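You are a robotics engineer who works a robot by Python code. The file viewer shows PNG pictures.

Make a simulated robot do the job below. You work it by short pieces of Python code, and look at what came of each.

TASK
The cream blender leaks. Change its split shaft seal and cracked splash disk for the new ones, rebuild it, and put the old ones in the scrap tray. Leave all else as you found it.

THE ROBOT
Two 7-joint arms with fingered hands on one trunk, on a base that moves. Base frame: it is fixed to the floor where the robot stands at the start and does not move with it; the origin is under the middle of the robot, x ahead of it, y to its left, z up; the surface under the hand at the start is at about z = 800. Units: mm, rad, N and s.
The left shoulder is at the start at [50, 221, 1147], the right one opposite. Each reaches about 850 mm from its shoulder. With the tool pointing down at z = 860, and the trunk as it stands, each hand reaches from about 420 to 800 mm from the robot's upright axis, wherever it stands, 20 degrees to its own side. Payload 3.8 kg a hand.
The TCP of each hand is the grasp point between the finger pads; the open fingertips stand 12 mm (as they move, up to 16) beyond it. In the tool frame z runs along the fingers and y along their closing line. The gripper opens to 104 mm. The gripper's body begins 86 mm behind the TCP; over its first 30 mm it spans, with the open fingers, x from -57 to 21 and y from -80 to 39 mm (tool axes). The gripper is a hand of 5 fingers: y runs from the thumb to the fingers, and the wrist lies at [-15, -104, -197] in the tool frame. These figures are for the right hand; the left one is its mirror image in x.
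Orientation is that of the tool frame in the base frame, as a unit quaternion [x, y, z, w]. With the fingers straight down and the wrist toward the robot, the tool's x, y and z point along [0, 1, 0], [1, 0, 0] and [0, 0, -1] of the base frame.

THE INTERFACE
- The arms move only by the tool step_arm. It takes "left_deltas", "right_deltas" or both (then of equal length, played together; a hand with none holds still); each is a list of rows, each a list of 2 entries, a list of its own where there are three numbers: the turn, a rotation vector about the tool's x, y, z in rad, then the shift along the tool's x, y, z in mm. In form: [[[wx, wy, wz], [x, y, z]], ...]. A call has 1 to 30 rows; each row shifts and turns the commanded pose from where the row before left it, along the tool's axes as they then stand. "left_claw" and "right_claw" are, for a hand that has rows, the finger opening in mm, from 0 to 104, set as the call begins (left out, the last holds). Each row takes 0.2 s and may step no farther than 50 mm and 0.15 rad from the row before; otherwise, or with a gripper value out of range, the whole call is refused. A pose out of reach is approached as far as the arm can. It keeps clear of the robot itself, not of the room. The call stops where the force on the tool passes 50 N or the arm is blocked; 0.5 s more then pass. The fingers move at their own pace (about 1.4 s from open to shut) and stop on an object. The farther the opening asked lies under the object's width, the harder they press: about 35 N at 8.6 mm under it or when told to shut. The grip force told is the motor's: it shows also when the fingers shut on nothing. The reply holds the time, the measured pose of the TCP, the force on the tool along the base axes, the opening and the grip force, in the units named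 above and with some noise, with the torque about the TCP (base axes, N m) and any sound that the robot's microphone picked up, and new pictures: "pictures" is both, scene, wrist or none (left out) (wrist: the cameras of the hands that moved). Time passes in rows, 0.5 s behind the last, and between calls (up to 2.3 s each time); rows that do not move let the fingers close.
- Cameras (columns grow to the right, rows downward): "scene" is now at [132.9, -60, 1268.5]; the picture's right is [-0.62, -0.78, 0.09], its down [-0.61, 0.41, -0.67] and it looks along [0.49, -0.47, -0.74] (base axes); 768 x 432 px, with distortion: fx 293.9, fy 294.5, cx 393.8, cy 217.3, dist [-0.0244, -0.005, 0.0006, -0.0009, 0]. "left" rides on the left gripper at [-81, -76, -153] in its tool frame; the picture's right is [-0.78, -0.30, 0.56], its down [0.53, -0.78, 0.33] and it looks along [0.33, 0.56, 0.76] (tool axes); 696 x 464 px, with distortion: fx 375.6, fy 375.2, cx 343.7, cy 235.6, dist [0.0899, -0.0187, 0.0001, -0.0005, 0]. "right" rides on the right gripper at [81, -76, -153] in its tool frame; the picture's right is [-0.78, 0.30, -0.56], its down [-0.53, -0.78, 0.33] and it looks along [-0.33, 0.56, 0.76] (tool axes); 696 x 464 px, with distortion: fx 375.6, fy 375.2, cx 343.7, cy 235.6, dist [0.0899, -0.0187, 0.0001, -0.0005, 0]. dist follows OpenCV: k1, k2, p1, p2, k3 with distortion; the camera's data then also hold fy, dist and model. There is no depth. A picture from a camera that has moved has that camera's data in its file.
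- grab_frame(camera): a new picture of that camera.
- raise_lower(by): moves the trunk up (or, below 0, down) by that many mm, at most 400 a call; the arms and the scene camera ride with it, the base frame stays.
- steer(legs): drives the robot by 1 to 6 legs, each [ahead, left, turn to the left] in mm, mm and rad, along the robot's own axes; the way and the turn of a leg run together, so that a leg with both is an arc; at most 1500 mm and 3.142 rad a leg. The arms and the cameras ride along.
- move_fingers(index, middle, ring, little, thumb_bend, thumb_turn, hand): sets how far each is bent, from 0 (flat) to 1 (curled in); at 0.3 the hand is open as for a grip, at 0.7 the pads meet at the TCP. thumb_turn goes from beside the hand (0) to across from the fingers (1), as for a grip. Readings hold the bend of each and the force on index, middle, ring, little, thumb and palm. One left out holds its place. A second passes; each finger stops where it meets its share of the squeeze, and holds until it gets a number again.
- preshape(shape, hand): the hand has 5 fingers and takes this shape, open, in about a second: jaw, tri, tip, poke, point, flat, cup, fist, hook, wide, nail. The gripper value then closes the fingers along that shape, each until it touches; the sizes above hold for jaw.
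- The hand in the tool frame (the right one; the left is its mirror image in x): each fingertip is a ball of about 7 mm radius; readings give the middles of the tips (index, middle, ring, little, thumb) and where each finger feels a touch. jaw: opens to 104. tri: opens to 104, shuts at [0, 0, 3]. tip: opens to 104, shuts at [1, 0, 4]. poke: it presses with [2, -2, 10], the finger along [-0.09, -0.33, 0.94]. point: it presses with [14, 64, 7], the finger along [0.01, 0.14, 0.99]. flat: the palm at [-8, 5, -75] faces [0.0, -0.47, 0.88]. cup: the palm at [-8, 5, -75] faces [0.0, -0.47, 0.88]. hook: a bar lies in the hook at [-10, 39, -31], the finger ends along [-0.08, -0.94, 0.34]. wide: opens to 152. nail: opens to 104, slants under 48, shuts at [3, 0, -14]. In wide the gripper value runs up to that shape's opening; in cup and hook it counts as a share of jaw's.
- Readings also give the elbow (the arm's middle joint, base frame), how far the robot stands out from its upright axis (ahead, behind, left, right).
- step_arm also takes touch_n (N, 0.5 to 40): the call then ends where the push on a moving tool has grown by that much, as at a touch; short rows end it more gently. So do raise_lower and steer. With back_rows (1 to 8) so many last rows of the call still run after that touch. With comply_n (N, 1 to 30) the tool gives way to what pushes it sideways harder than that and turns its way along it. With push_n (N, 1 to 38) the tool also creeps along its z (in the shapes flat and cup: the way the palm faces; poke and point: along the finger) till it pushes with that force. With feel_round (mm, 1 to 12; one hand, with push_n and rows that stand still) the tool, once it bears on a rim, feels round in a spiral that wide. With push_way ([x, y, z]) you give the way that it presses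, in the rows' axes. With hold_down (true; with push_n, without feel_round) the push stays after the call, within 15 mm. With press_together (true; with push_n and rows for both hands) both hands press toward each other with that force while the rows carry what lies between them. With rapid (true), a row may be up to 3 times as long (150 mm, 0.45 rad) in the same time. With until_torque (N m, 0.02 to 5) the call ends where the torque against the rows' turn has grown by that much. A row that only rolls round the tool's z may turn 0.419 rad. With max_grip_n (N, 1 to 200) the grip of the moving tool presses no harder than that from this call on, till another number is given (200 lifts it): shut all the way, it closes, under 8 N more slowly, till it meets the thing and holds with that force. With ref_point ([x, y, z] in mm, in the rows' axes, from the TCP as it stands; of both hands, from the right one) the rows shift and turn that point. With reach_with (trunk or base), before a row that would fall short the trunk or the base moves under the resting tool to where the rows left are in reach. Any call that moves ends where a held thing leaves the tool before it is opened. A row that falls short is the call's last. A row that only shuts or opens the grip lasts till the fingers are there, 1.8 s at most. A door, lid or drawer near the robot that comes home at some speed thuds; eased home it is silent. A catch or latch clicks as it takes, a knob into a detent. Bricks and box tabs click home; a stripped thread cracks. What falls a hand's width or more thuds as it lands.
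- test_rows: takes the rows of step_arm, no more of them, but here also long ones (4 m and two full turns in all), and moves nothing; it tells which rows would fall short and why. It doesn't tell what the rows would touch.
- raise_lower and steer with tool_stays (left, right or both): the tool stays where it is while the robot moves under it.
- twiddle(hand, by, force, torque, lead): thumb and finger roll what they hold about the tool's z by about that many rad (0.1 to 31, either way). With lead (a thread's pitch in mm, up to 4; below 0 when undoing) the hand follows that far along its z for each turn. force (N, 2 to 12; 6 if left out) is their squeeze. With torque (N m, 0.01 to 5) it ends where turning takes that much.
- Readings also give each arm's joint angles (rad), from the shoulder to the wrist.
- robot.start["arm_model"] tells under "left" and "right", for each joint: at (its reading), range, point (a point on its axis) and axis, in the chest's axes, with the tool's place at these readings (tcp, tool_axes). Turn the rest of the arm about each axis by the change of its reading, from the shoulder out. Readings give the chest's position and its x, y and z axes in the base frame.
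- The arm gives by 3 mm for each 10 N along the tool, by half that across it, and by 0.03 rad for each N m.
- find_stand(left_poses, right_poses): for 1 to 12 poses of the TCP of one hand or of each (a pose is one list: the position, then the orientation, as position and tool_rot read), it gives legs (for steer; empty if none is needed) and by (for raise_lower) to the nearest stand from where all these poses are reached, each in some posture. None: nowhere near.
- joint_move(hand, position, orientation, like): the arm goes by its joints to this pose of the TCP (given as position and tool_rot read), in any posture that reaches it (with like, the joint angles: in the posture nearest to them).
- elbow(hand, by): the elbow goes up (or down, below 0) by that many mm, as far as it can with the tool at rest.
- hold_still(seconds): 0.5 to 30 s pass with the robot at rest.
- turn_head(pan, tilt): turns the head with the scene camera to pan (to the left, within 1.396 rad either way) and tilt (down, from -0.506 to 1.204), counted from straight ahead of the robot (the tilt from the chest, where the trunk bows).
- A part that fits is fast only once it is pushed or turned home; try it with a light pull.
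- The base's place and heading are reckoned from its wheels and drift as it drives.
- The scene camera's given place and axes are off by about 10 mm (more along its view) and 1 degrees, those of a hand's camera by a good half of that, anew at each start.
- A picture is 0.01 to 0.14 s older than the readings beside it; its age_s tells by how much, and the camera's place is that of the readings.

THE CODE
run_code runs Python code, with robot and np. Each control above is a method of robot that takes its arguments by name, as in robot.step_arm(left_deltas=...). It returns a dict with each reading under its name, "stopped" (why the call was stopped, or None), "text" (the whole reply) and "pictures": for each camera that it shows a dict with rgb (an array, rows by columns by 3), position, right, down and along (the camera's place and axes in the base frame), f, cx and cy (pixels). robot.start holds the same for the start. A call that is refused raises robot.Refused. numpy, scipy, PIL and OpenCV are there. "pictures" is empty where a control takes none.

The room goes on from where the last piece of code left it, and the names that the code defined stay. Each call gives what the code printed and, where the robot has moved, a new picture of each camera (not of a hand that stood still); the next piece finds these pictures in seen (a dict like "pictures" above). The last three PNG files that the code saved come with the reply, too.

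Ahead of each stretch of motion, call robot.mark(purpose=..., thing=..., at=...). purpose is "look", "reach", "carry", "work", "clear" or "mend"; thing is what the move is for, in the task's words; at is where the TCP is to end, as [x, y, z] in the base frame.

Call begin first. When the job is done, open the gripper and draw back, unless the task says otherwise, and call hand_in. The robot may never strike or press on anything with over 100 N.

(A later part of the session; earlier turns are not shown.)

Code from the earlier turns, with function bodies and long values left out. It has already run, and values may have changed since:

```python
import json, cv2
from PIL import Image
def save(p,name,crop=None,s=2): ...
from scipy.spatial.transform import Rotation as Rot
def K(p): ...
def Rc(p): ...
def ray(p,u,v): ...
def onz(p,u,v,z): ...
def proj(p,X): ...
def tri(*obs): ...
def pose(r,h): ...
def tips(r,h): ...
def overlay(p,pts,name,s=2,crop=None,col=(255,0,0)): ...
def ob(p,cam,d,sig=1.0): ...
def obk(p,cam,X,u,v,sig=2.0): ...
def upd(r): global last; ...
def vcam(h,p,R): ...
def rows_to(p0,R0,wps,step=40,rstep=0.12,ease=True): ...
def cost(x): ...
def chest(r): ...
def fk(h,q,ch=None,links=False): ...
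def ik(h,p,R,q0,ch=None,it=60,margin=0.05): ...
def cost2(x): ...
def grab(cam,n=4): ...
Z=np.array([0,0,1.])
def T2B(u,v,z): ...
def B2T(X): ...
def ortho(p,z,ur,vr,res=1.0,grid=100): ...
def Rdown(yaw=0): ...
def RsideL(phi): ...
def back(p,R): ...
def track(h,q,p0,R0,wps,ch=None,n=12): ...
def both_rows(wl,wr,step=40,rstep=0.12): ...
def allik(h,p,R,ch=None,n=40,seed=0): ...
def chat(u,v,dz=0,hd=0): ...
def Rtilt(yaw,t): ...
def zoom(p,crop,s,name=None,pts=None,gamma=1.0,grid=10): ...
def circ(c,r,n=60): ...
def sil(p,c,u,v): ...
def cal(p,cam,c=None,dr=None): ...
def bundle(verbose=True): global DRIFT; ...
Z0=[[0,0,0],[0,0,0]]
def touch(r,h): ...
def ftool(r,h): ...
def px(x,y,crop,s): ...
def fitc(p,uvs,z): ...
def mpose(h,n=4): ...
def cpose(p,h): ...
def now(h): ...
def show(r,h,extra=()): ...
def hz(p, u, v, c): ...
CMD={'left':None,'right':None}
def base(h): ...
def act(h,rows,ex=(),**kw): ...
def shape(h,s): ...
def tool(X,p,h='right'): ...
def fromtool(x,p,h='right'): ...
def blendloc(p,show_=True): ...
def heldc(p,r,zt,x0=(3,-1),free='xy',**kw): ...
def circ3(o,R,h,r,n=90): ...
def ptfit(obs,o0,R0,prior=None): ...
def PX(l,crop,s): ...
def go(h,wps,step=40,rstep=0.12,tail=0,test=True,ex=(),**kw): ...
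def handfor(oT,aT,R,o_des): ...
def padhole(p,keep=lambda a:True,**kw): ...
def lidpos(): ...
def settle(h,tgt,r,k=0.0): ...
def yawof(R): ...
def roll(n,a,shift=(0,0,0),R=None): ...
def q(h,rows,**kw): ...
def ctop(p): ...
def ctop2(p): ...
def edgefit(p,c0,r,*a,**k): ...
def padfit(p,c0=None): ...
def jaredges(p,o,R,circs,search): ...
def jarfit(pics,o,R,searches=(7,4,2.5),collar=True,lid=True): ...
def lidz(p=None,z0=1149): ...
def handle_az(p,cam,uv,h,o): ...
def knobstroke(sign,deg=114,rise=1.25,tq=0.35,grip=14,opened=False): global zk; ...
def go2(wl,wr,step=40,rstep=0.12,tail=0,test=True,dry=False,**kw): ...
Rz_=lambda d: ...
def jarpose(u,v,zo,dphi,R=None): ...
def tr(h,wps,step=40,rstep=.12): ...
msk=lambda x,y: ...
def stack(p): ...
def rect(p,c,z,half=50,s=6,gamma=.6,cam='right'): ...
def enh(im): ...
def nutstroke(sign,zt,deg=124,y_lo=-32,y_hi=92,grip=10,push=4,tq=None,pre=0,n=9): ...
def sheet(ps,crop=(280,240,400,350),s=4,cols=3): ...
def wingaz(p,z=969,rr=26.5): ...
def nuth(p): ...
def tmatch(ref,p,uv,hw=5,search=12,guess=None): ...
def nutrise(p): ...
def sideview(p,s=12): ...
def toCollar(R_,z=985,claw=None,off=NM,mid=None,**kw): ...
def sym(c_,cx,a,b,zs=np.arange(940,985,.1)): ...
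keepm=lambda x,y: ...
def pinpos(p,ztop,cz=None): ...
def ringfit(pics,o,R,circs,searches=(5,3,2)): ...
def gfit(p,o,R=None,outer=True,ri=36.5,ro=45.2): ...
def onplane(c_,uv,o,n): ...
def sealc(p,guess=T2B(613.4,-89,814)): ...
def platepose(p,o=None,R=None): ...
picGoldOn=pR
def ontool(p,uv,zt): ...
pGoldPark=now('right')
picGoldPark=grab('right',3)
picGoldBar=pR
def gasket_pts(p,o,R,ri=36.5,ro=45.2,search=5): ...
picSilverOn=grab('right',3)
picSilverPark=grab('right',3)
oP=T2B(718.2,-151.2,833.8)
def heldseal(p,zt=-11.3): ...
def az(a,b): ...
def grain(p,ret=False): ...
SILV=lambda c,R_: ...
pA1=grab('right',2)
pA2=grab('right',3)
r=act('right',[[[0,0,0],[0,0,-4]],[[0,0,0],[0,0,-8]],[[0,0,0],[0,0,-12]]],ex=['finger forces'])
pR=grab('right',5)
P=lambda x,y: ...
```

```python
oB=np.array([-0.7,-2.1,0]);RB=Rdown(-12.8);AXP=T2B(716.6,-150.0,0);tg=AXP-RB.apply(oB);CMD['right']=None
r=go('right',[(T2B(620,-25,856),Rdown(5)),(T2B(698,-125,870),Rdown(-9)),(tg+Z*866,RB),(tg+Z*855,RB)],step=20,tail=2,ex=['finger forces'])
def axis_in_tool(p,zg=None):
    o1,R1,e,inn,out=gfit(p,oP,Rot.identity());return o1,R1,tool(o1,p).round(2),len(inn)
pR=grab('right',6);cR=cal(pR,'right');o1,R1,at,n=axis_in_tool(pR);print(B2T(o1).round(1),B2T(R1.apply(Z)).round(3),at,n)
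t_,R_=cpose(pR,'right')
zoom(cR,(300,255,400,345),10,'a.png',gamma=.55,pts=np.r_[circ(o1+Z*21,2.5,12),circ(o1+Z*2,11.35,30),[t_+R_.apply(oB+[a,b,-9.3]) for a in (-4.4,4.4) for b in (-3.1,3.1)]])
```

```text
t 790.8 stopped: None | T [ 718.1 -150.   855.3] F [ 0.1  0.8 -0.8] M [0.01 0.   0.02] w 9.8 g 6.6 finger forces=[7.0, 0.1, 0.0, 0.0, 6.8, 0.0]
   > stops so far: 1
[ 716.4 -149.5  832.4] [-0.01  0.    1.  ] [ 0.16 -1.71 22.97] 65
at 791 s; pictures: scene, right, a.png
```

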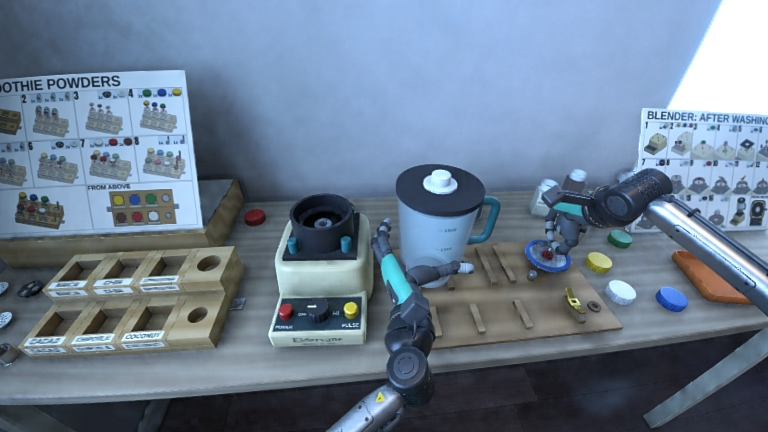

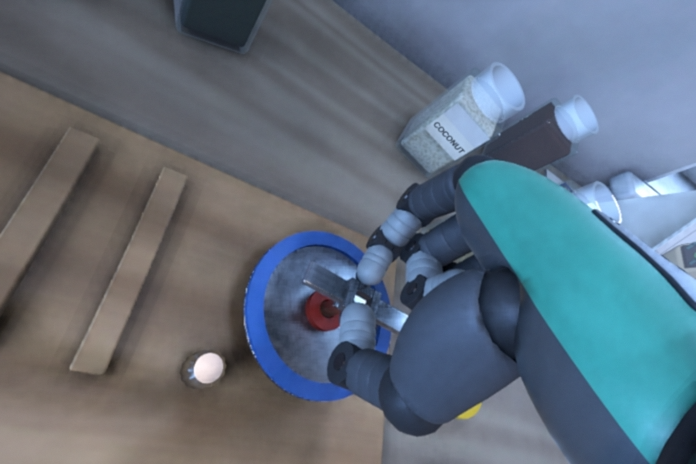

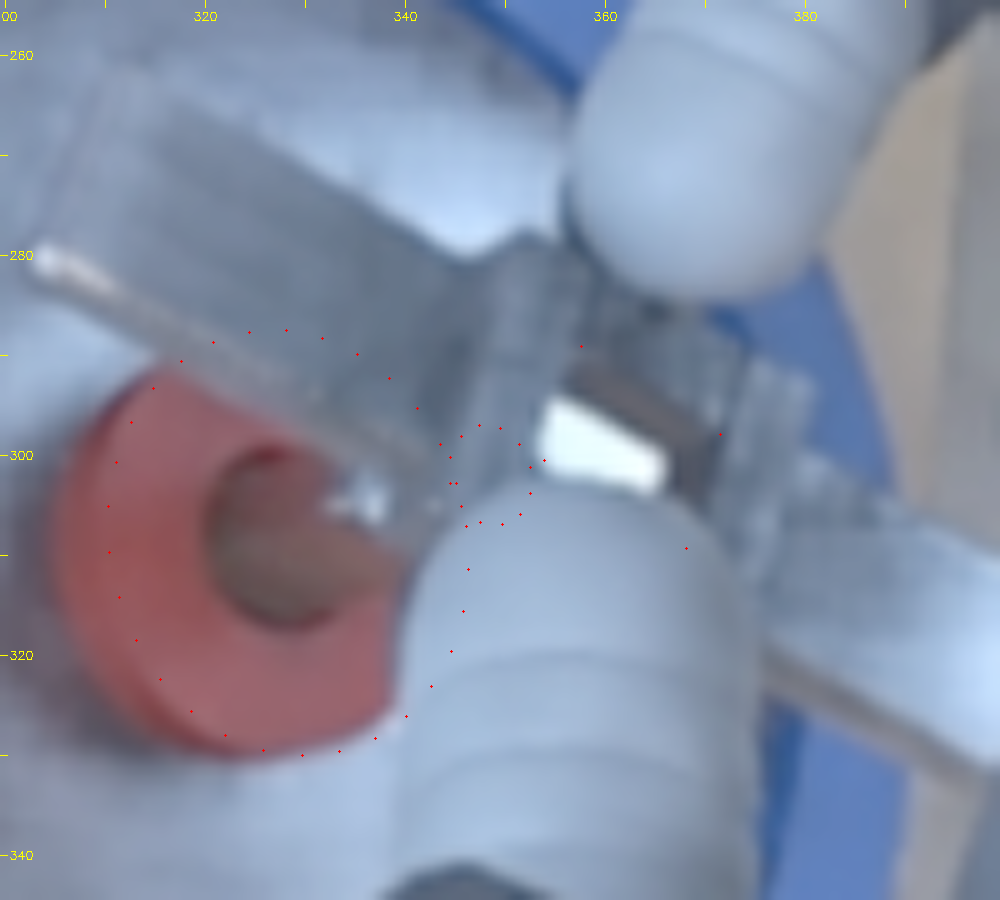

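```python
robot.mark(purpose='work',thing='lower silver blade',at=list(map(float,tg+Z*829)))
r=act('right',[[[0,0,0],[0.3,0.1,2]]]*2+[[[0,0,0],[0,0,2.5]]]*11,touch_n=1.5,ex=['finger forces']);print(touch(r,'right'))
pR=grab('right',4);cR=cal(pR,'right');o1,R1,at,n=axis_in_tool(pR);print(B2T(o1).round(1),B2T(R1.apply(Z)).round(3),at,n)
zoom(cR,(300,255,410,345),9,'a.png',gamma=.55)
```

```text
t 793.7 stopped: stopped in row 12 (right hand): the force on the tool changed by as much as was asked; the commanded pose now lies on the row's line, as far along as the tool got | T [ 718.5 -150.6  831.3] F [-0.5 -0.  -0.3] M [0.01 0.   0.01] w 9.4 g 7.3 finger forces=[7.6, 0.0, 0.1, 0.0, 7.7, 0.1]
   > stops so far: 1
['right_touch: [[-0.8, 6.5, -6.7], -, -, -, [-0.3, -8.8, -6.5]]']
[ 716.  -150.9  832.8] [-0.01 -0.03  1.  ] [-0.8  -2.35 -1.48] 50
at 794 s; pictures: scene, right, a.png
```

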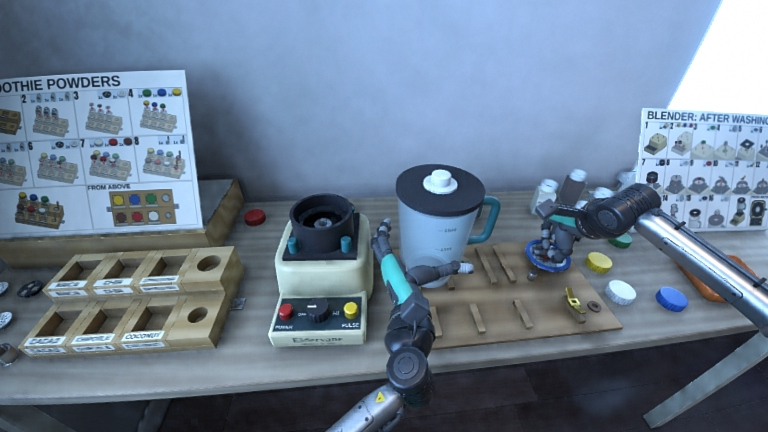

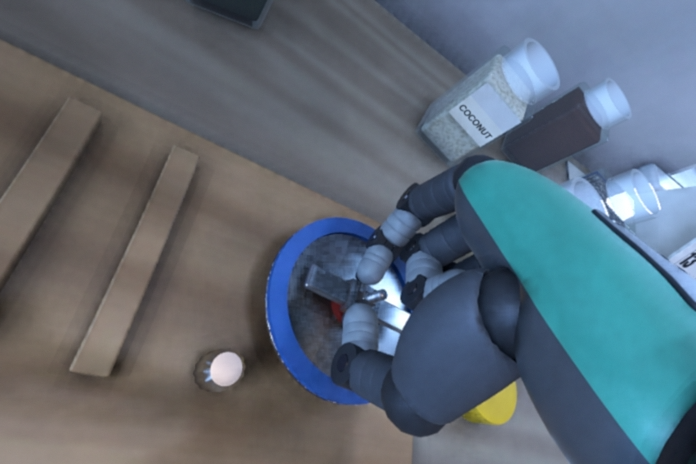

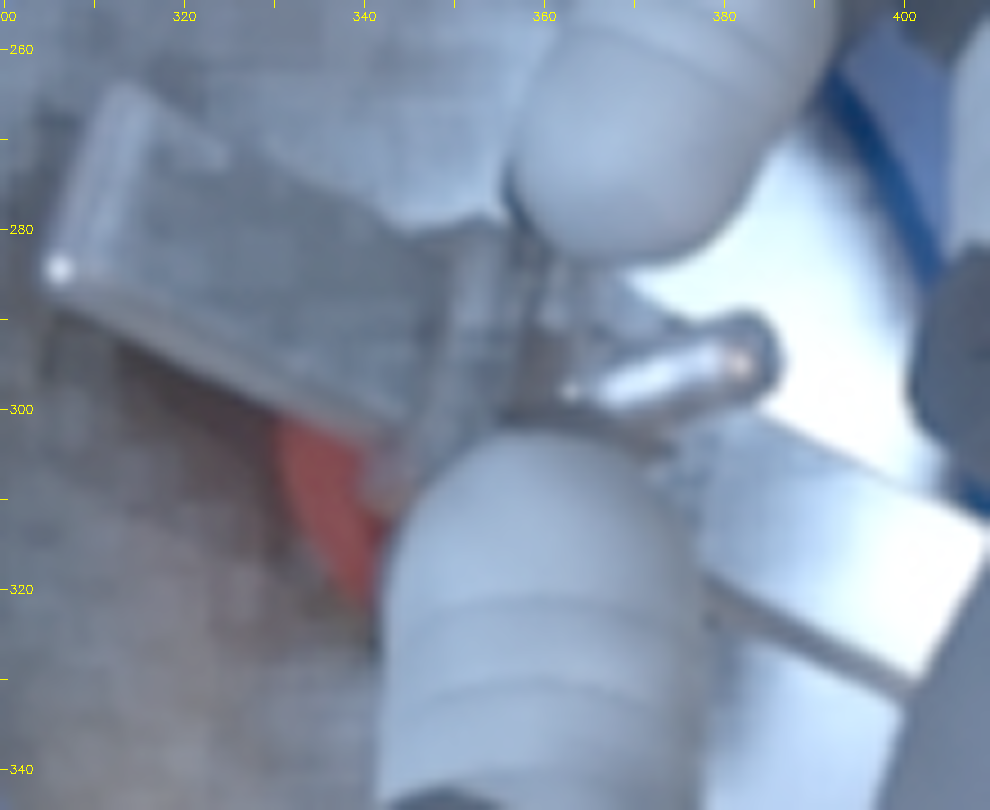

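```python
r=act('right',[Z0]*4,push_n=3,ex=['finger forces'])
pA1=grab('right',3)
robot.mark(purpose='clear',thing='lower silver blade',at=list(map(float,tg+Z*858)))
r=act('right',[[[0,0,0],[0,0,-1]],Z0,Z0,[[0,0,0],[0,0,-4]],[[0,0,0],[0,0,-10]],[[0,0,0],[0,0,-14]]],claw=26)
pR=grab('right',6);cR=cal(pR,'right');picSilverIn=pR;o1,R1,at,n=axis_in_tool(pR);print(B2T(o1).round(1),B2T(R1.apply(Z)).round(3),at,n)
Image.fromarray(np.hstack([zoom(picSilverOn,(295,250,405,340),6.5,gamma=.55),zoom(pA1,(295,250,405,340),6.5,gamma=.55)])).save('b.png')
im=rect(pR,o1,o1[2]+4.5,48,10,.6)
for a in (80,85,90):
    d=np.array([-np.sin(np.radians(a)),-np.cos(np.radians(a))])
    for sg in (-1,1): cv2.line(im,tuple((480+sg*d*330).astype(int)),tuple((480+sg*d*400).astype(int)),(255,0,0),1)
Image.fromarray(im).save('a.png')
```

```text
t 794.6 stopped: None | T [ 718.1 -148.4  830.5] F [-0.5  0.6  3.8] M [0.03 0.03 0.01] w 9.4 g 6.9 finger forces=[8.1, 0.0, 0.0, 0.0, 9.1, 0.1]
   > stops so far: 1
t 796.3 stopped: None | T [ 718.  -147.7  857.1] F [0.3 0.1 0.2] M [ 0.02 -0.02 -0.02] w 25.5 g 0.1 
   > stops so far: 1
[ 716.4 -149.4  833.2] [-0.01 -0.    1.  ] [-1.88 -1.31 23.97] 71
at 796 s; pictures: scene, right, b.png, a.png
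```

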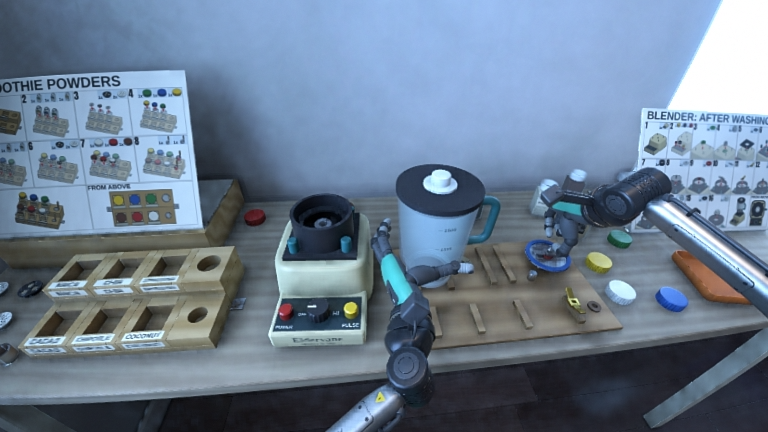

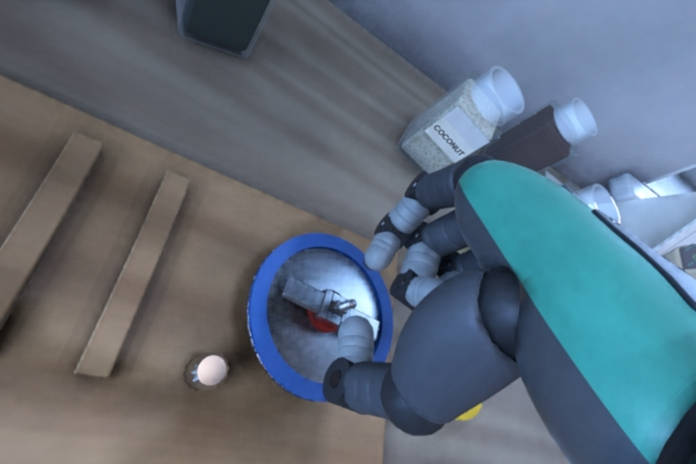

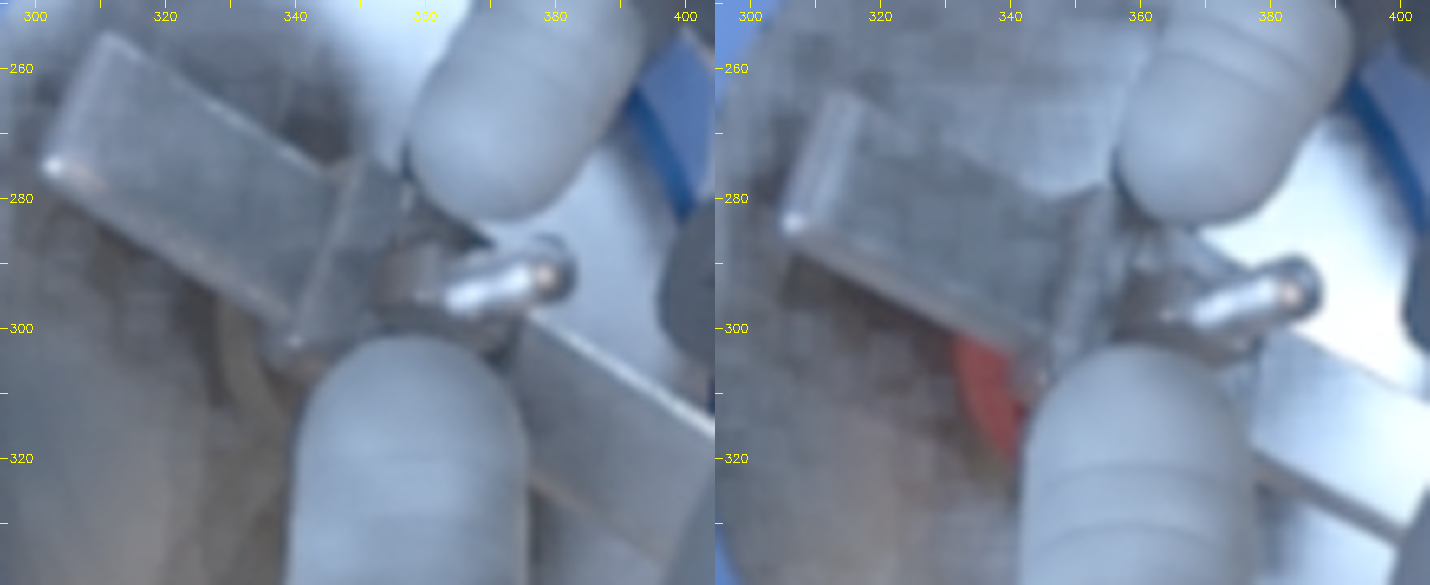

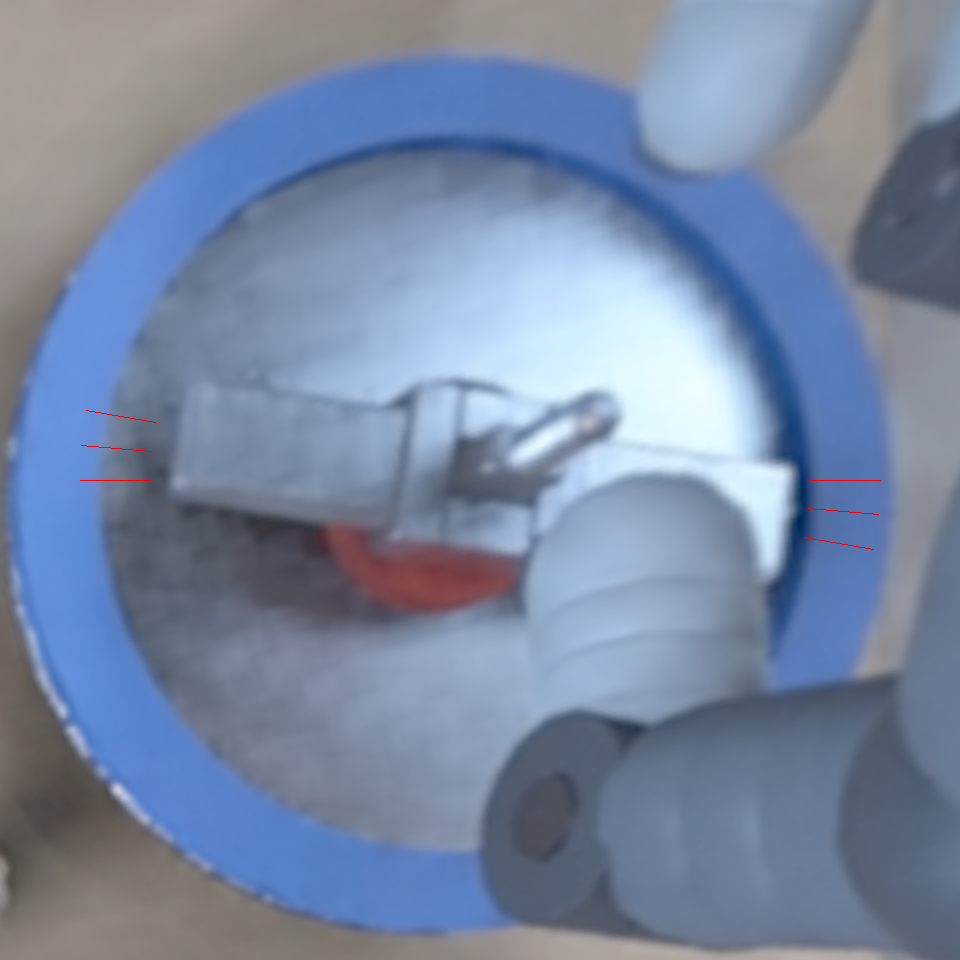

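```python
cg=cal(picGoldBar,'right');P=lambda x,y:px(x-720,y,(260,220),4.5)
k=[onz(cg,*P(*a),823.5) for a in [(988,296),(1085,361),(1036,487),(929,422)]];GB=np.mean(k,0);print(B2T(GB).round(1),az(k[3],k[0]),az(k[2],k[1]),az(k[1],k[0]),az(k[2],k[3]),B2T(pGoldPark[0]))
RG=Rdown(87);tg=GB*[1,1,0]-RG.apply([1.2,-1.0,0])
robot.mark(purpose='reach',thing='upper gold blade',at=list(map(float,tg+Z*813.5)))
CMD['right']=None
r=go('right',[(T2B(670,-146,864),Rdown(30)),(T2B(615,-141,852),Rdown(75)),(tg+Z*840,RG),(tg+Z*828,RG)],step=16,rstep=.14,tail=1,claw=26)
pR=grab('right',4);cR=cal(pR,'right');p,R=now('right')
zoom(cR,(270,240,410,360),8,'a.png',gamma=.6,pts=[GB+RG.apply([a,b,0]) for a in (-8.1,8.1) for b in (-8.9,8.9)])
```

```text
[ 604.3 -141.6  823.5] (82.8, 17.4) (84.2, 17.2) (173.6, 15.4) (174.7, 15.8) [ 607.99 -141.29  814.12]
t 799.7 stopped: None | T [ 606.2 -143.2  830.6] F [-0.3 -0.3  0.1] M [-0.02 -0.05  0.01] w 25.5 g 0.0 
   > stops so far: 1
at 800 s; pictures: scene, right, a.png
```

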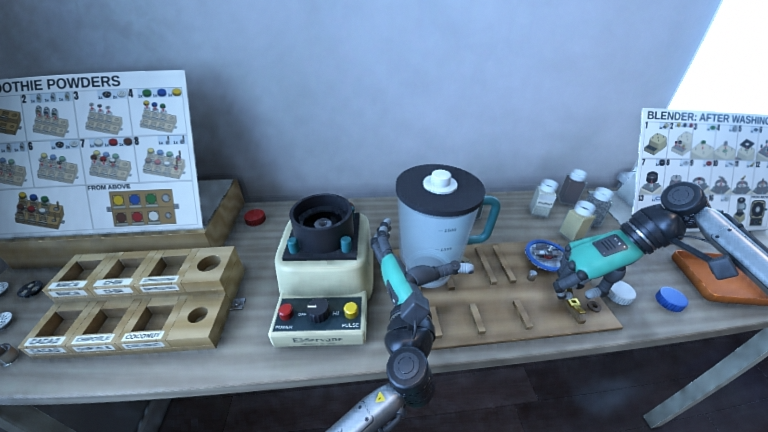

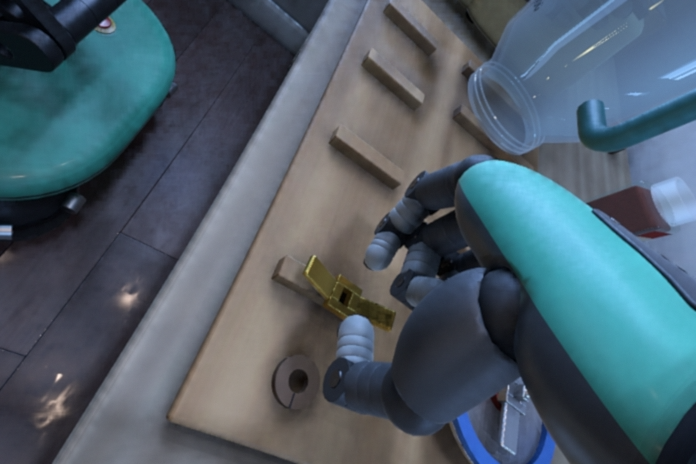

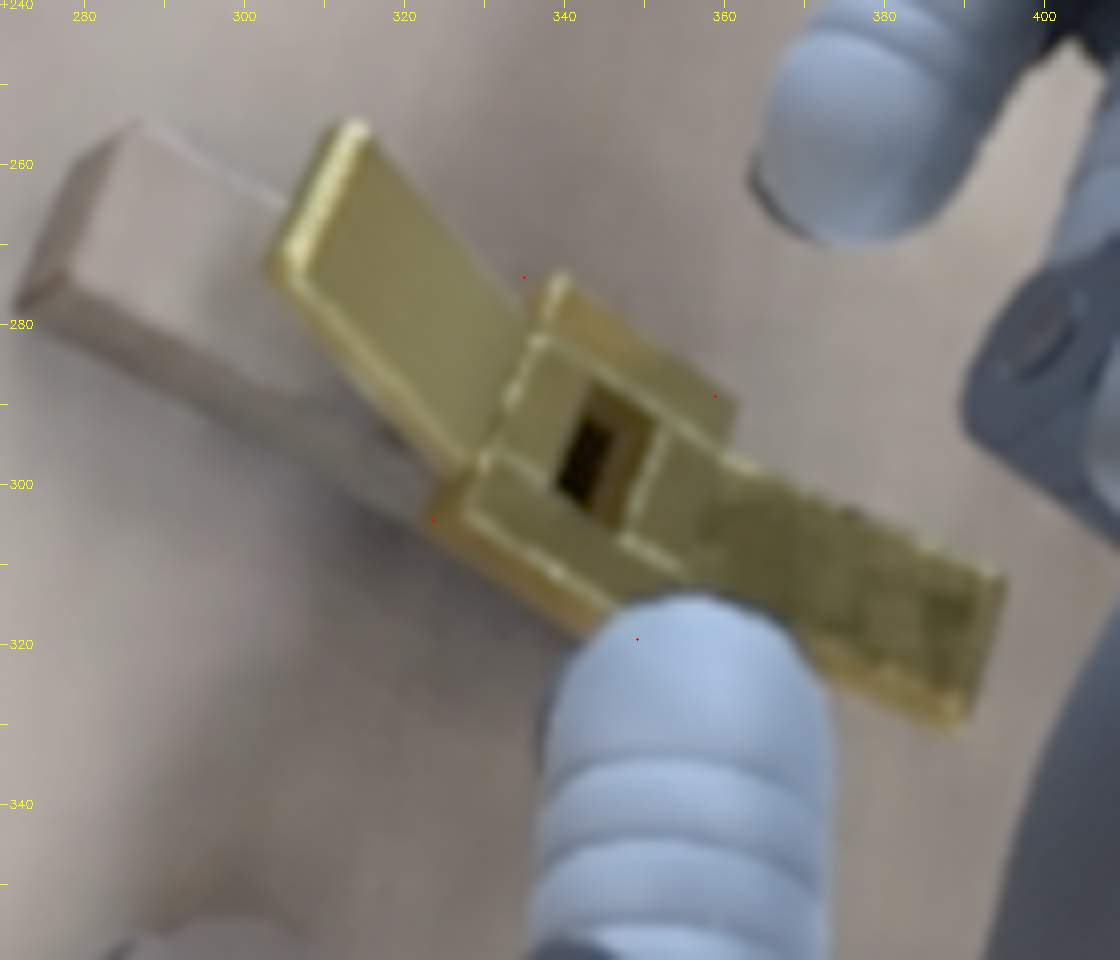

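```python
for zt in (4.5,7): print(zt,ontool(pR,(344.5,297),zt).round(1))
r=act('right',[[[0,0,0],[0,0.2,4]]]*2+[[[0,0,0],[0,0,2.6]]]*3+[Z0],touch_n=1.5,ex=['finger forces']);print(touch(r,'right'))
pA1=grab('right',2)
sheet([picGoldPark,pA1],crop=(290,240,420,350),s=5.5,cols=2)
```

```text
4.5 [1.9 0.7 4.5]
7 [0.7 1.9 7. ]
t 801.1 stopped: None | T [ 605.4 -142.6  813.9] F [-0.5 -0.  -0.6] M [-0.01 -0.02  0.  ] w 25.5 g 0.1 finger forces=[0.0, 0.0, 0.1, 0.0, 0.0, 0.0]
   > stops so far: 1
[]
at 801 s; pictures: scene, right, a.png
```

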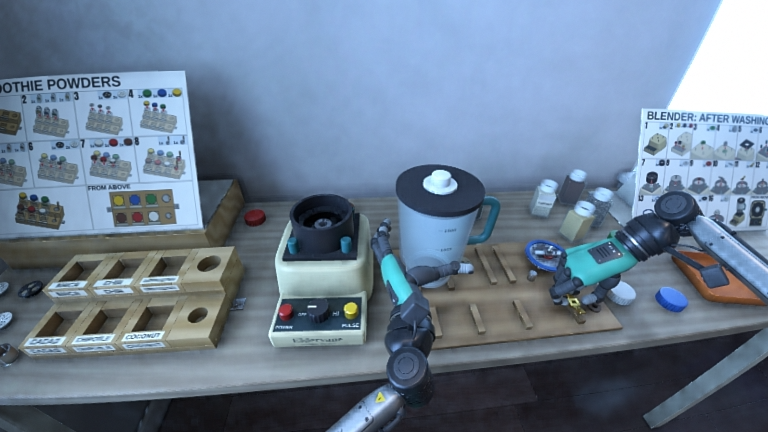

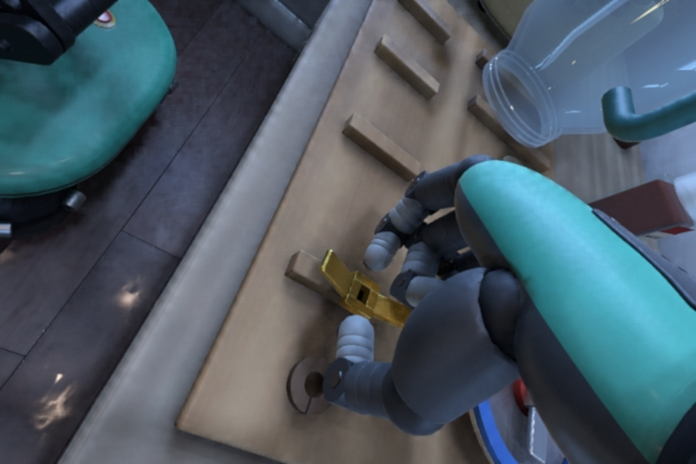

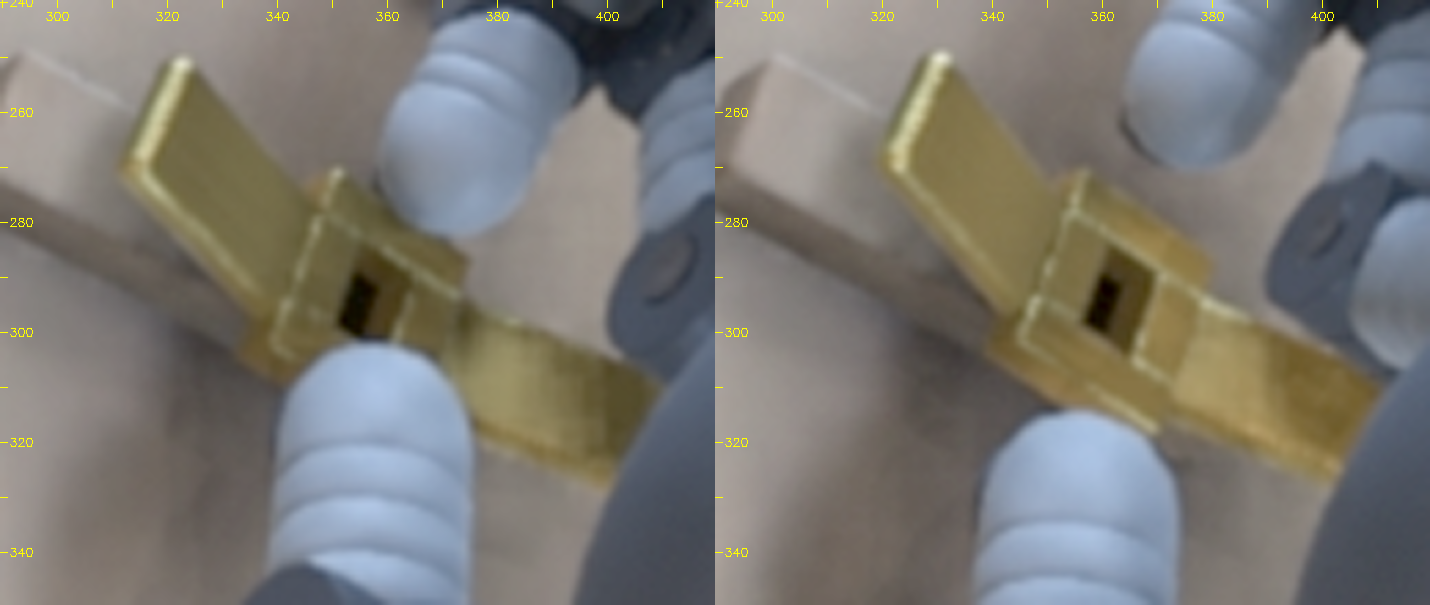

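```python
r=act('right',[Z0]*4,claw=0,max_grip_n=7,ex=['finger forces']);print(touch(r,'right'))
pA2=grab('right',3)
robot.mark(purpose='carry',thing='upper gold blade',at=list(map(float,oP*[1,1,0]+Z*834)))
r=act('right',[[[0,0,0],[0,0,-4]],[[0,0,0],[0,0,-8]],[[0,0,0],[0,0,-12]]],ex=['finger forces']);print(touch(r,'right'))
pR=grab('right',5);picGH=pR
sheet([pA2,pR],crop=(300,240,420,340),s=6,cols=2)
```

```text
t 802.9 stopped: None | T [ 606.  -143.1  813.4] F [-0.7 -0.3  1.2] M [-0.03 -0.01 -0.03] w 11.9 g 7.0 finger forces=[7.6, 0.0, 0.0, 0.1, 7.6, 0.0]
   > stops so far: 1
['right_touch: [[-1.7, 7.5, -8.2], -, -, -, [-1.2, -9.8, -7.3]]']
t 804.7 stopped: None | T [ 607.  -142.7  837.9] F [0.2 0.3 0.1] M [-0.01  0.   -0.03] w 11.5 g 6.8 finger forces=[6.7, 0.0, 0.0, 0.0, 6.6, 0.1]
   > stops so far: 1
['right_touch: [[-1.0, 7.7, -7.3], -, -, -, [-0.5, -9.9, -6.5]]']
at 805 s; pictures: scene, right, a.png
```

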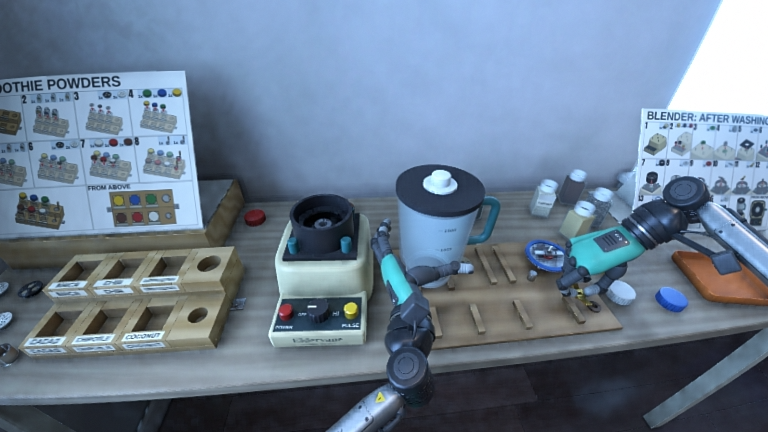

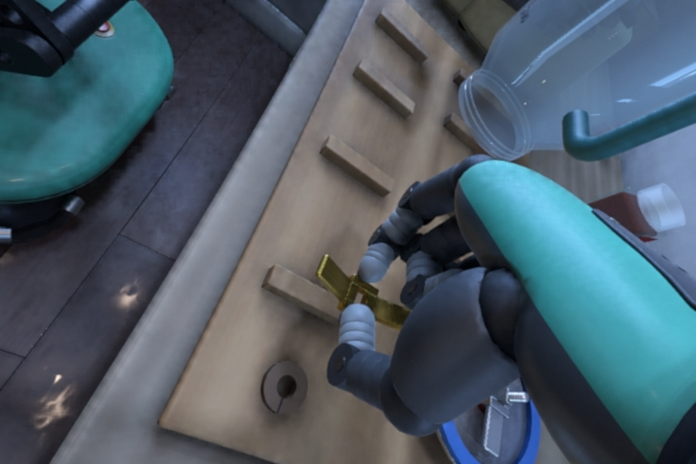

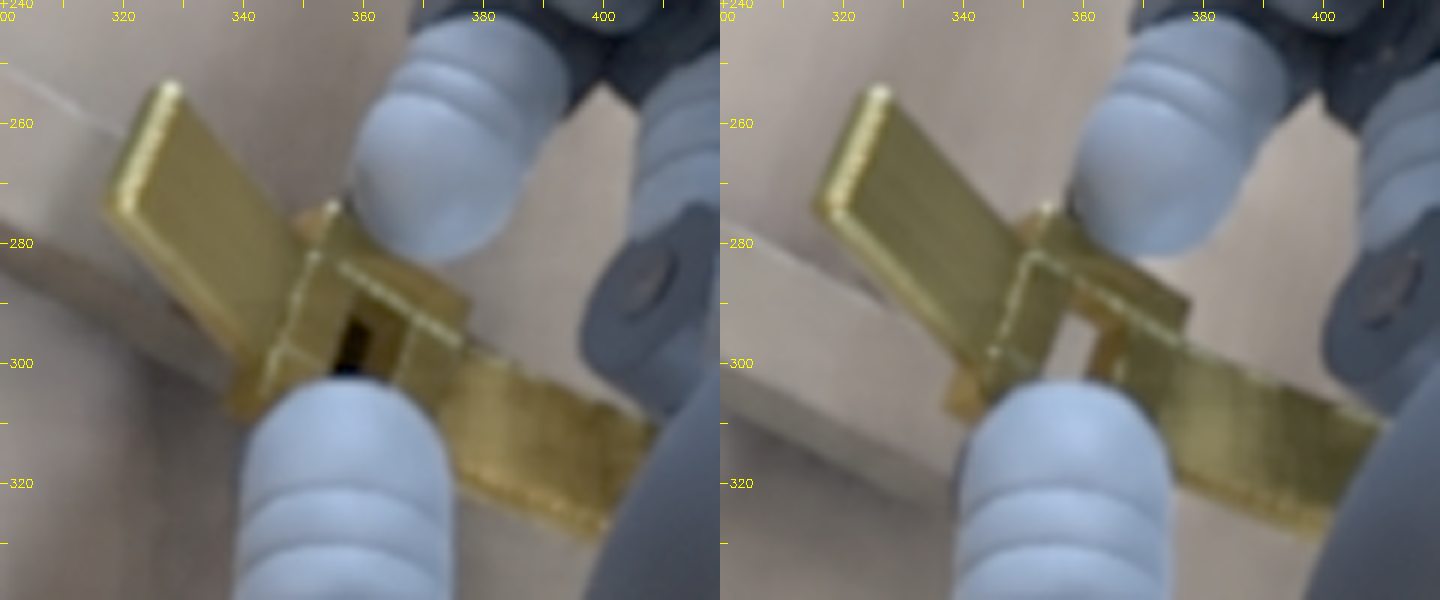

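```python
P=lambda x,y:px(x-720,y,(300,240),6)
for zt in (-8.5,-9.5,-10.5):
    a,b,c=[ontool(pR,P(*k),zt) for k in [(1048,207),(980,396),(1193,302)]];d=a-b;d2=a-c
    print(zt,((b+c)/2).round(2),'ang',np.degrees(np.arctan2(-d[0],d[1])).round(1),np.degrees(np.arctan2(d2[1],d2[0])).round(1),np.linalg.norm(d).round(1),np.linalg.norm(d2).round(1))
oB=((ontool(pR,P(980,396),-9.2)+ontool(pR,P(1193,302),-9.2))/2)*[1,1,0];print(oB)
RB=Rdown(84);tg=AXP-RB.apply(oB);CMD['right']=None
tr('right',[(tg+Z*866,RB),(tg+Z*832,RB)])
```

```text
-8.5 [-0.01 -1.28 -8.5 ] ang 0.8 0.3 17.4 15.7
-9.5 [ 0.56 -1.81 -9.5 ] ang 0.8 0.3 17.3 15.6
-10.5 [  1.13  -2.34 -10.5 ] ang 0.8 0.3 17.1 15.5
[ 0.39 -1.65 -0.  ]
4 every row is in reach
at 805 s; pictures: scene
```

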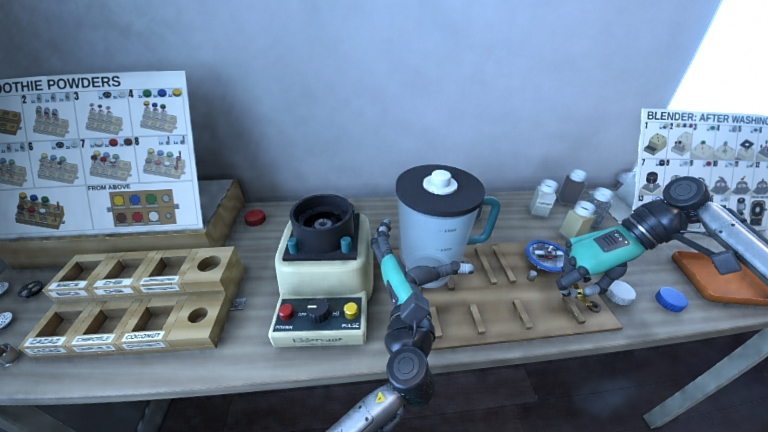

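```python
r=go('right',[(T2B(635,-143,860),Rdown(86)),(T2B(700,-148,869),RB),(tg+Z*865,RB),(tg+Z*855,RB)],step=18,tail=2,ex=['finger forces'])
pR=grab('right',6);cR=cal(pR,'right');o1,R1,at,n=axis_in_tool(pR);print(B2T(o1).round(1),B2T(R1.apply(Z)).round(3),at,n)
t_,R_=cpose(pR,'right');R83=Rdown(-7.8)
zoom(cR,(290,245,400,365),8,'a.png',gamma=.55,pts=np.r_[circ(o1+Z*21,2.5,12),circ(o1+Z*2,11.35,30),[o1+Z*4.5+R83.apply([a,b,0]) for a in (-30.3,30.3) for b in (-5.3,5.3)],[t_+R_.apply(oB+[a,b,-9.2]) for a in (-3.1,3.1) for b in (-4.4,4.4)]])
```

```text
t 806.8 stopped: None | T [ 716.6 -143.9  854.8] F [-0.2 -0.3 -0.5] M [ 0.   -0.03  0.04] w 11.5 g 7.0 finger forces=[6.5, 0.0, 0.0, 0.0, 6.5, 0.0]
   > stops so far: 1
[ 717.6 -149.6  833.7] [0.01 0.   1.  ] [-1.68 -5.62 21.05] 65
at 807 s; pictures: scene, right, a.png
```

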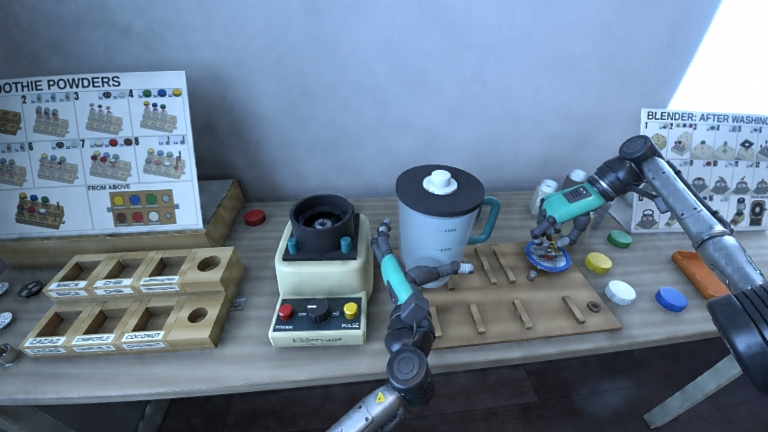

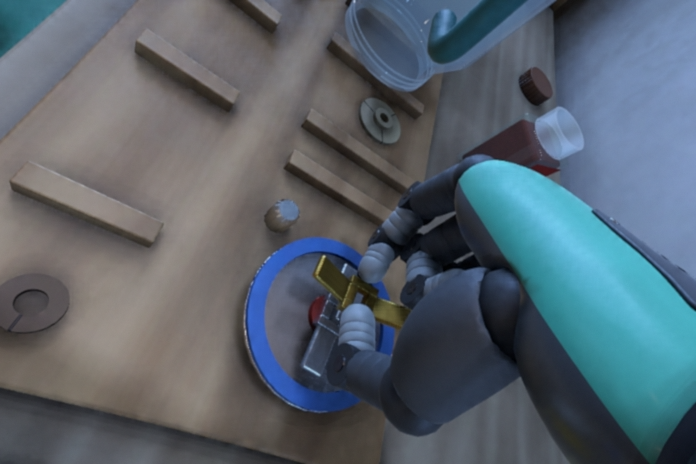

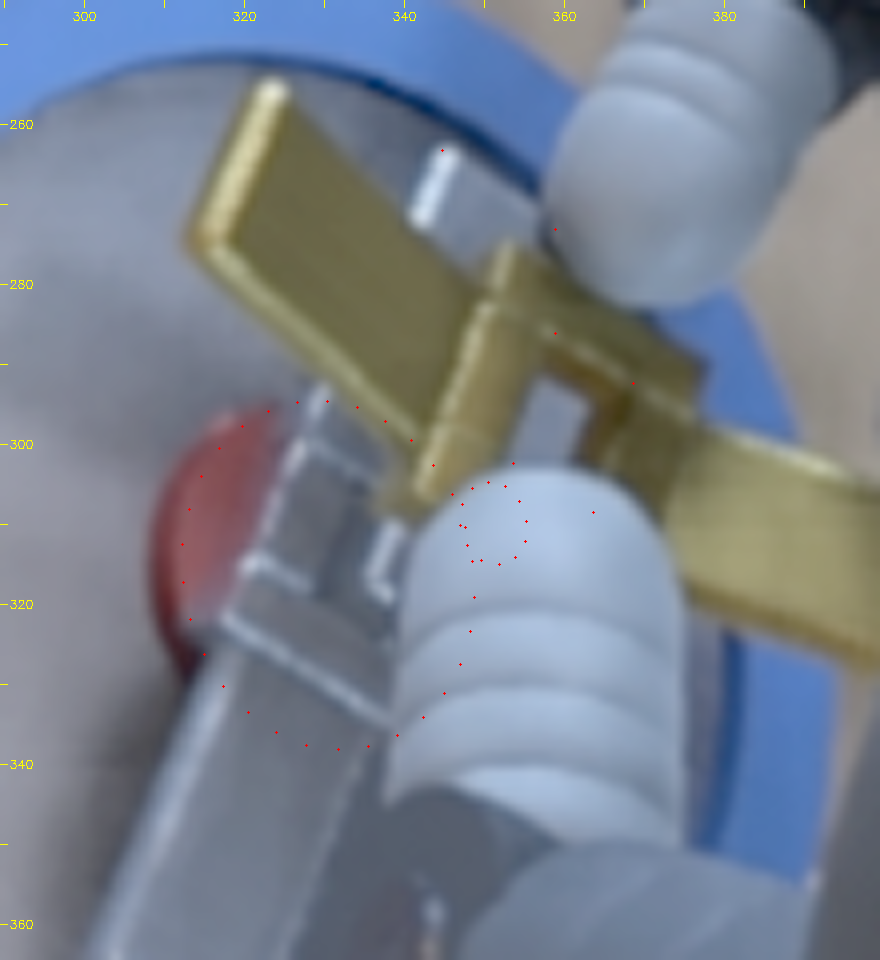

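```python
r=act('right',[[[0,0,0],[-0.6,-1.1,0.6]]]*3+[Z0]*2)
pR=grab('right',6);cR=cal(pR,'right');o1,R1,at,n=axis_in_tool(pR);print(B2T(o1).round(1),B2T(R1.apply(Z)).round(3),at,n,yawof(now('right')[1]))
t_,R_=cpose(pR,'right')
zoom(cR,(290,245,400,365),8,'a.png',gamma=.55,pts=np.r_[circ(o1+Z*21,2.5,12),circ(o1+Z*2,11.35,30),[o1+Z*4.5+R83.apply([a,b,0]) for a in (-30.3,30.3) for b in (-5.3,5.3)],[t_+R_.apply(oB+[a,b,-9.2]) for a in (-3.1,3.1) for b in (-4.4,4.4)]])
```

```text
t 807.9 stopped: None | T [ 718.3 -149.4  852.5] F [ 0.9 -0.3  0.9] M [-0.04  0.01  0.  ] w 11.5 g 6.6 
   > stops so far: 1
[ 718.1 -150.4  833. ] [0.01 0.   1.  ] [ 0.08 -1.02 19.49] 64 84.25275393486957
at 808 s; pictures: scene, right, a.png
```

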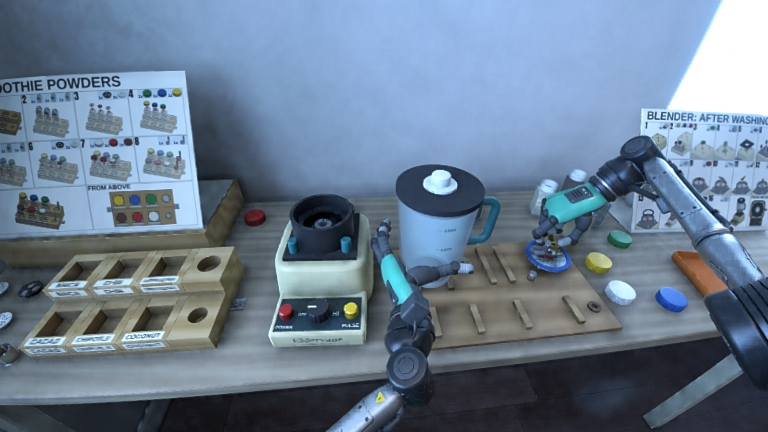

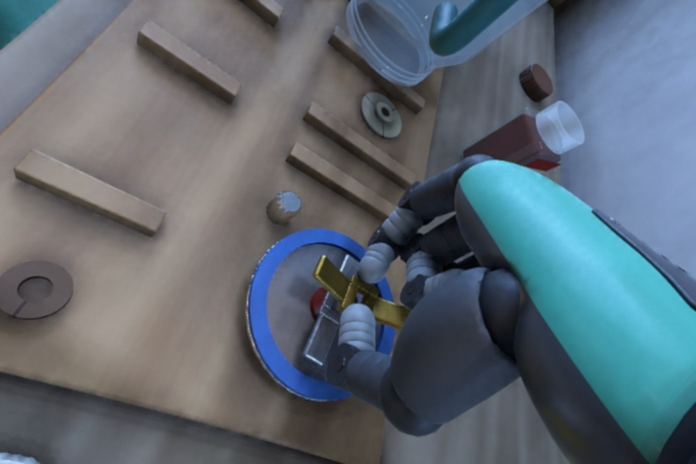

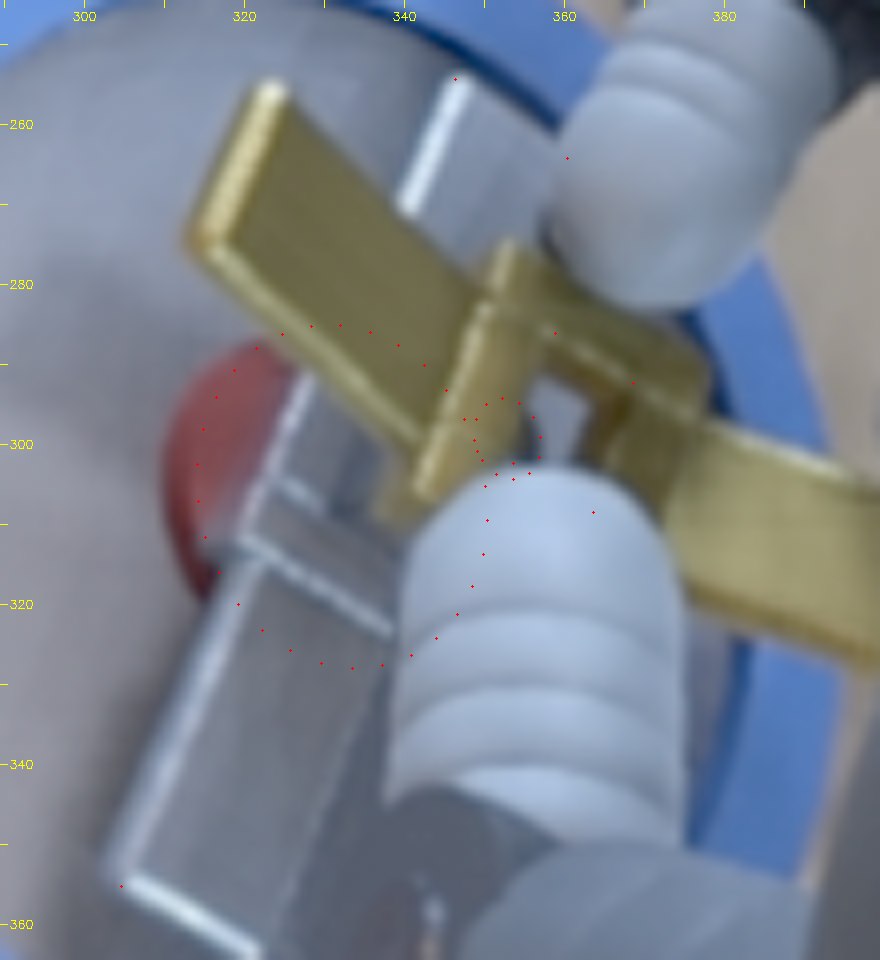

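```python
robot.mark(purpose='work',thing='upper gold blade',at=list(map(float,tg+Z*834)))
r=act('right',[[[0,0,0],[-0.05,0.1,2]]]*2+[[[0,0,0],[0,0,2.3]]]*9,touch_n=1.5,ex=['finger forces']);print(touch(r,'right'))
pR=grab('right',4);cR=cal(pR,'right');o1,R1,at,n=axis_in_tool(pR);print(B2T(o1).round(1),B2T(R1.apply(Z)).round(3),at,n)
sheet([picGoldOn,pR],crop=(295,240,415,360),s=6,cols=2)
```

```text
t 810.3 stopped: stopped in row 9 (right hand): the force on the tool changed by as much as was asked; the commanded pose now lies on the row's line, as far along as the tool got | T [ 718.  -149.2  835.8] F [-0.2 -0.2  0.8] M [-0.03  0.02 -0.02] w 11.5 g 7.1 finger forces=[8.2, 0.0, 0.0, 0.1, 7.7, 0.0]
   > stops so far: 1
['right_touch: [[-0.9, 8.3, -8.1], -, -, -, [-1.3, -10.0, -7.3]]']
[ 717.6 -150.4  832.1] [ 0.01 -0.01  1.  ] [ 0.25 -1.18  3.74] 54
at 810 s; pictures: scene, right, a.png
```

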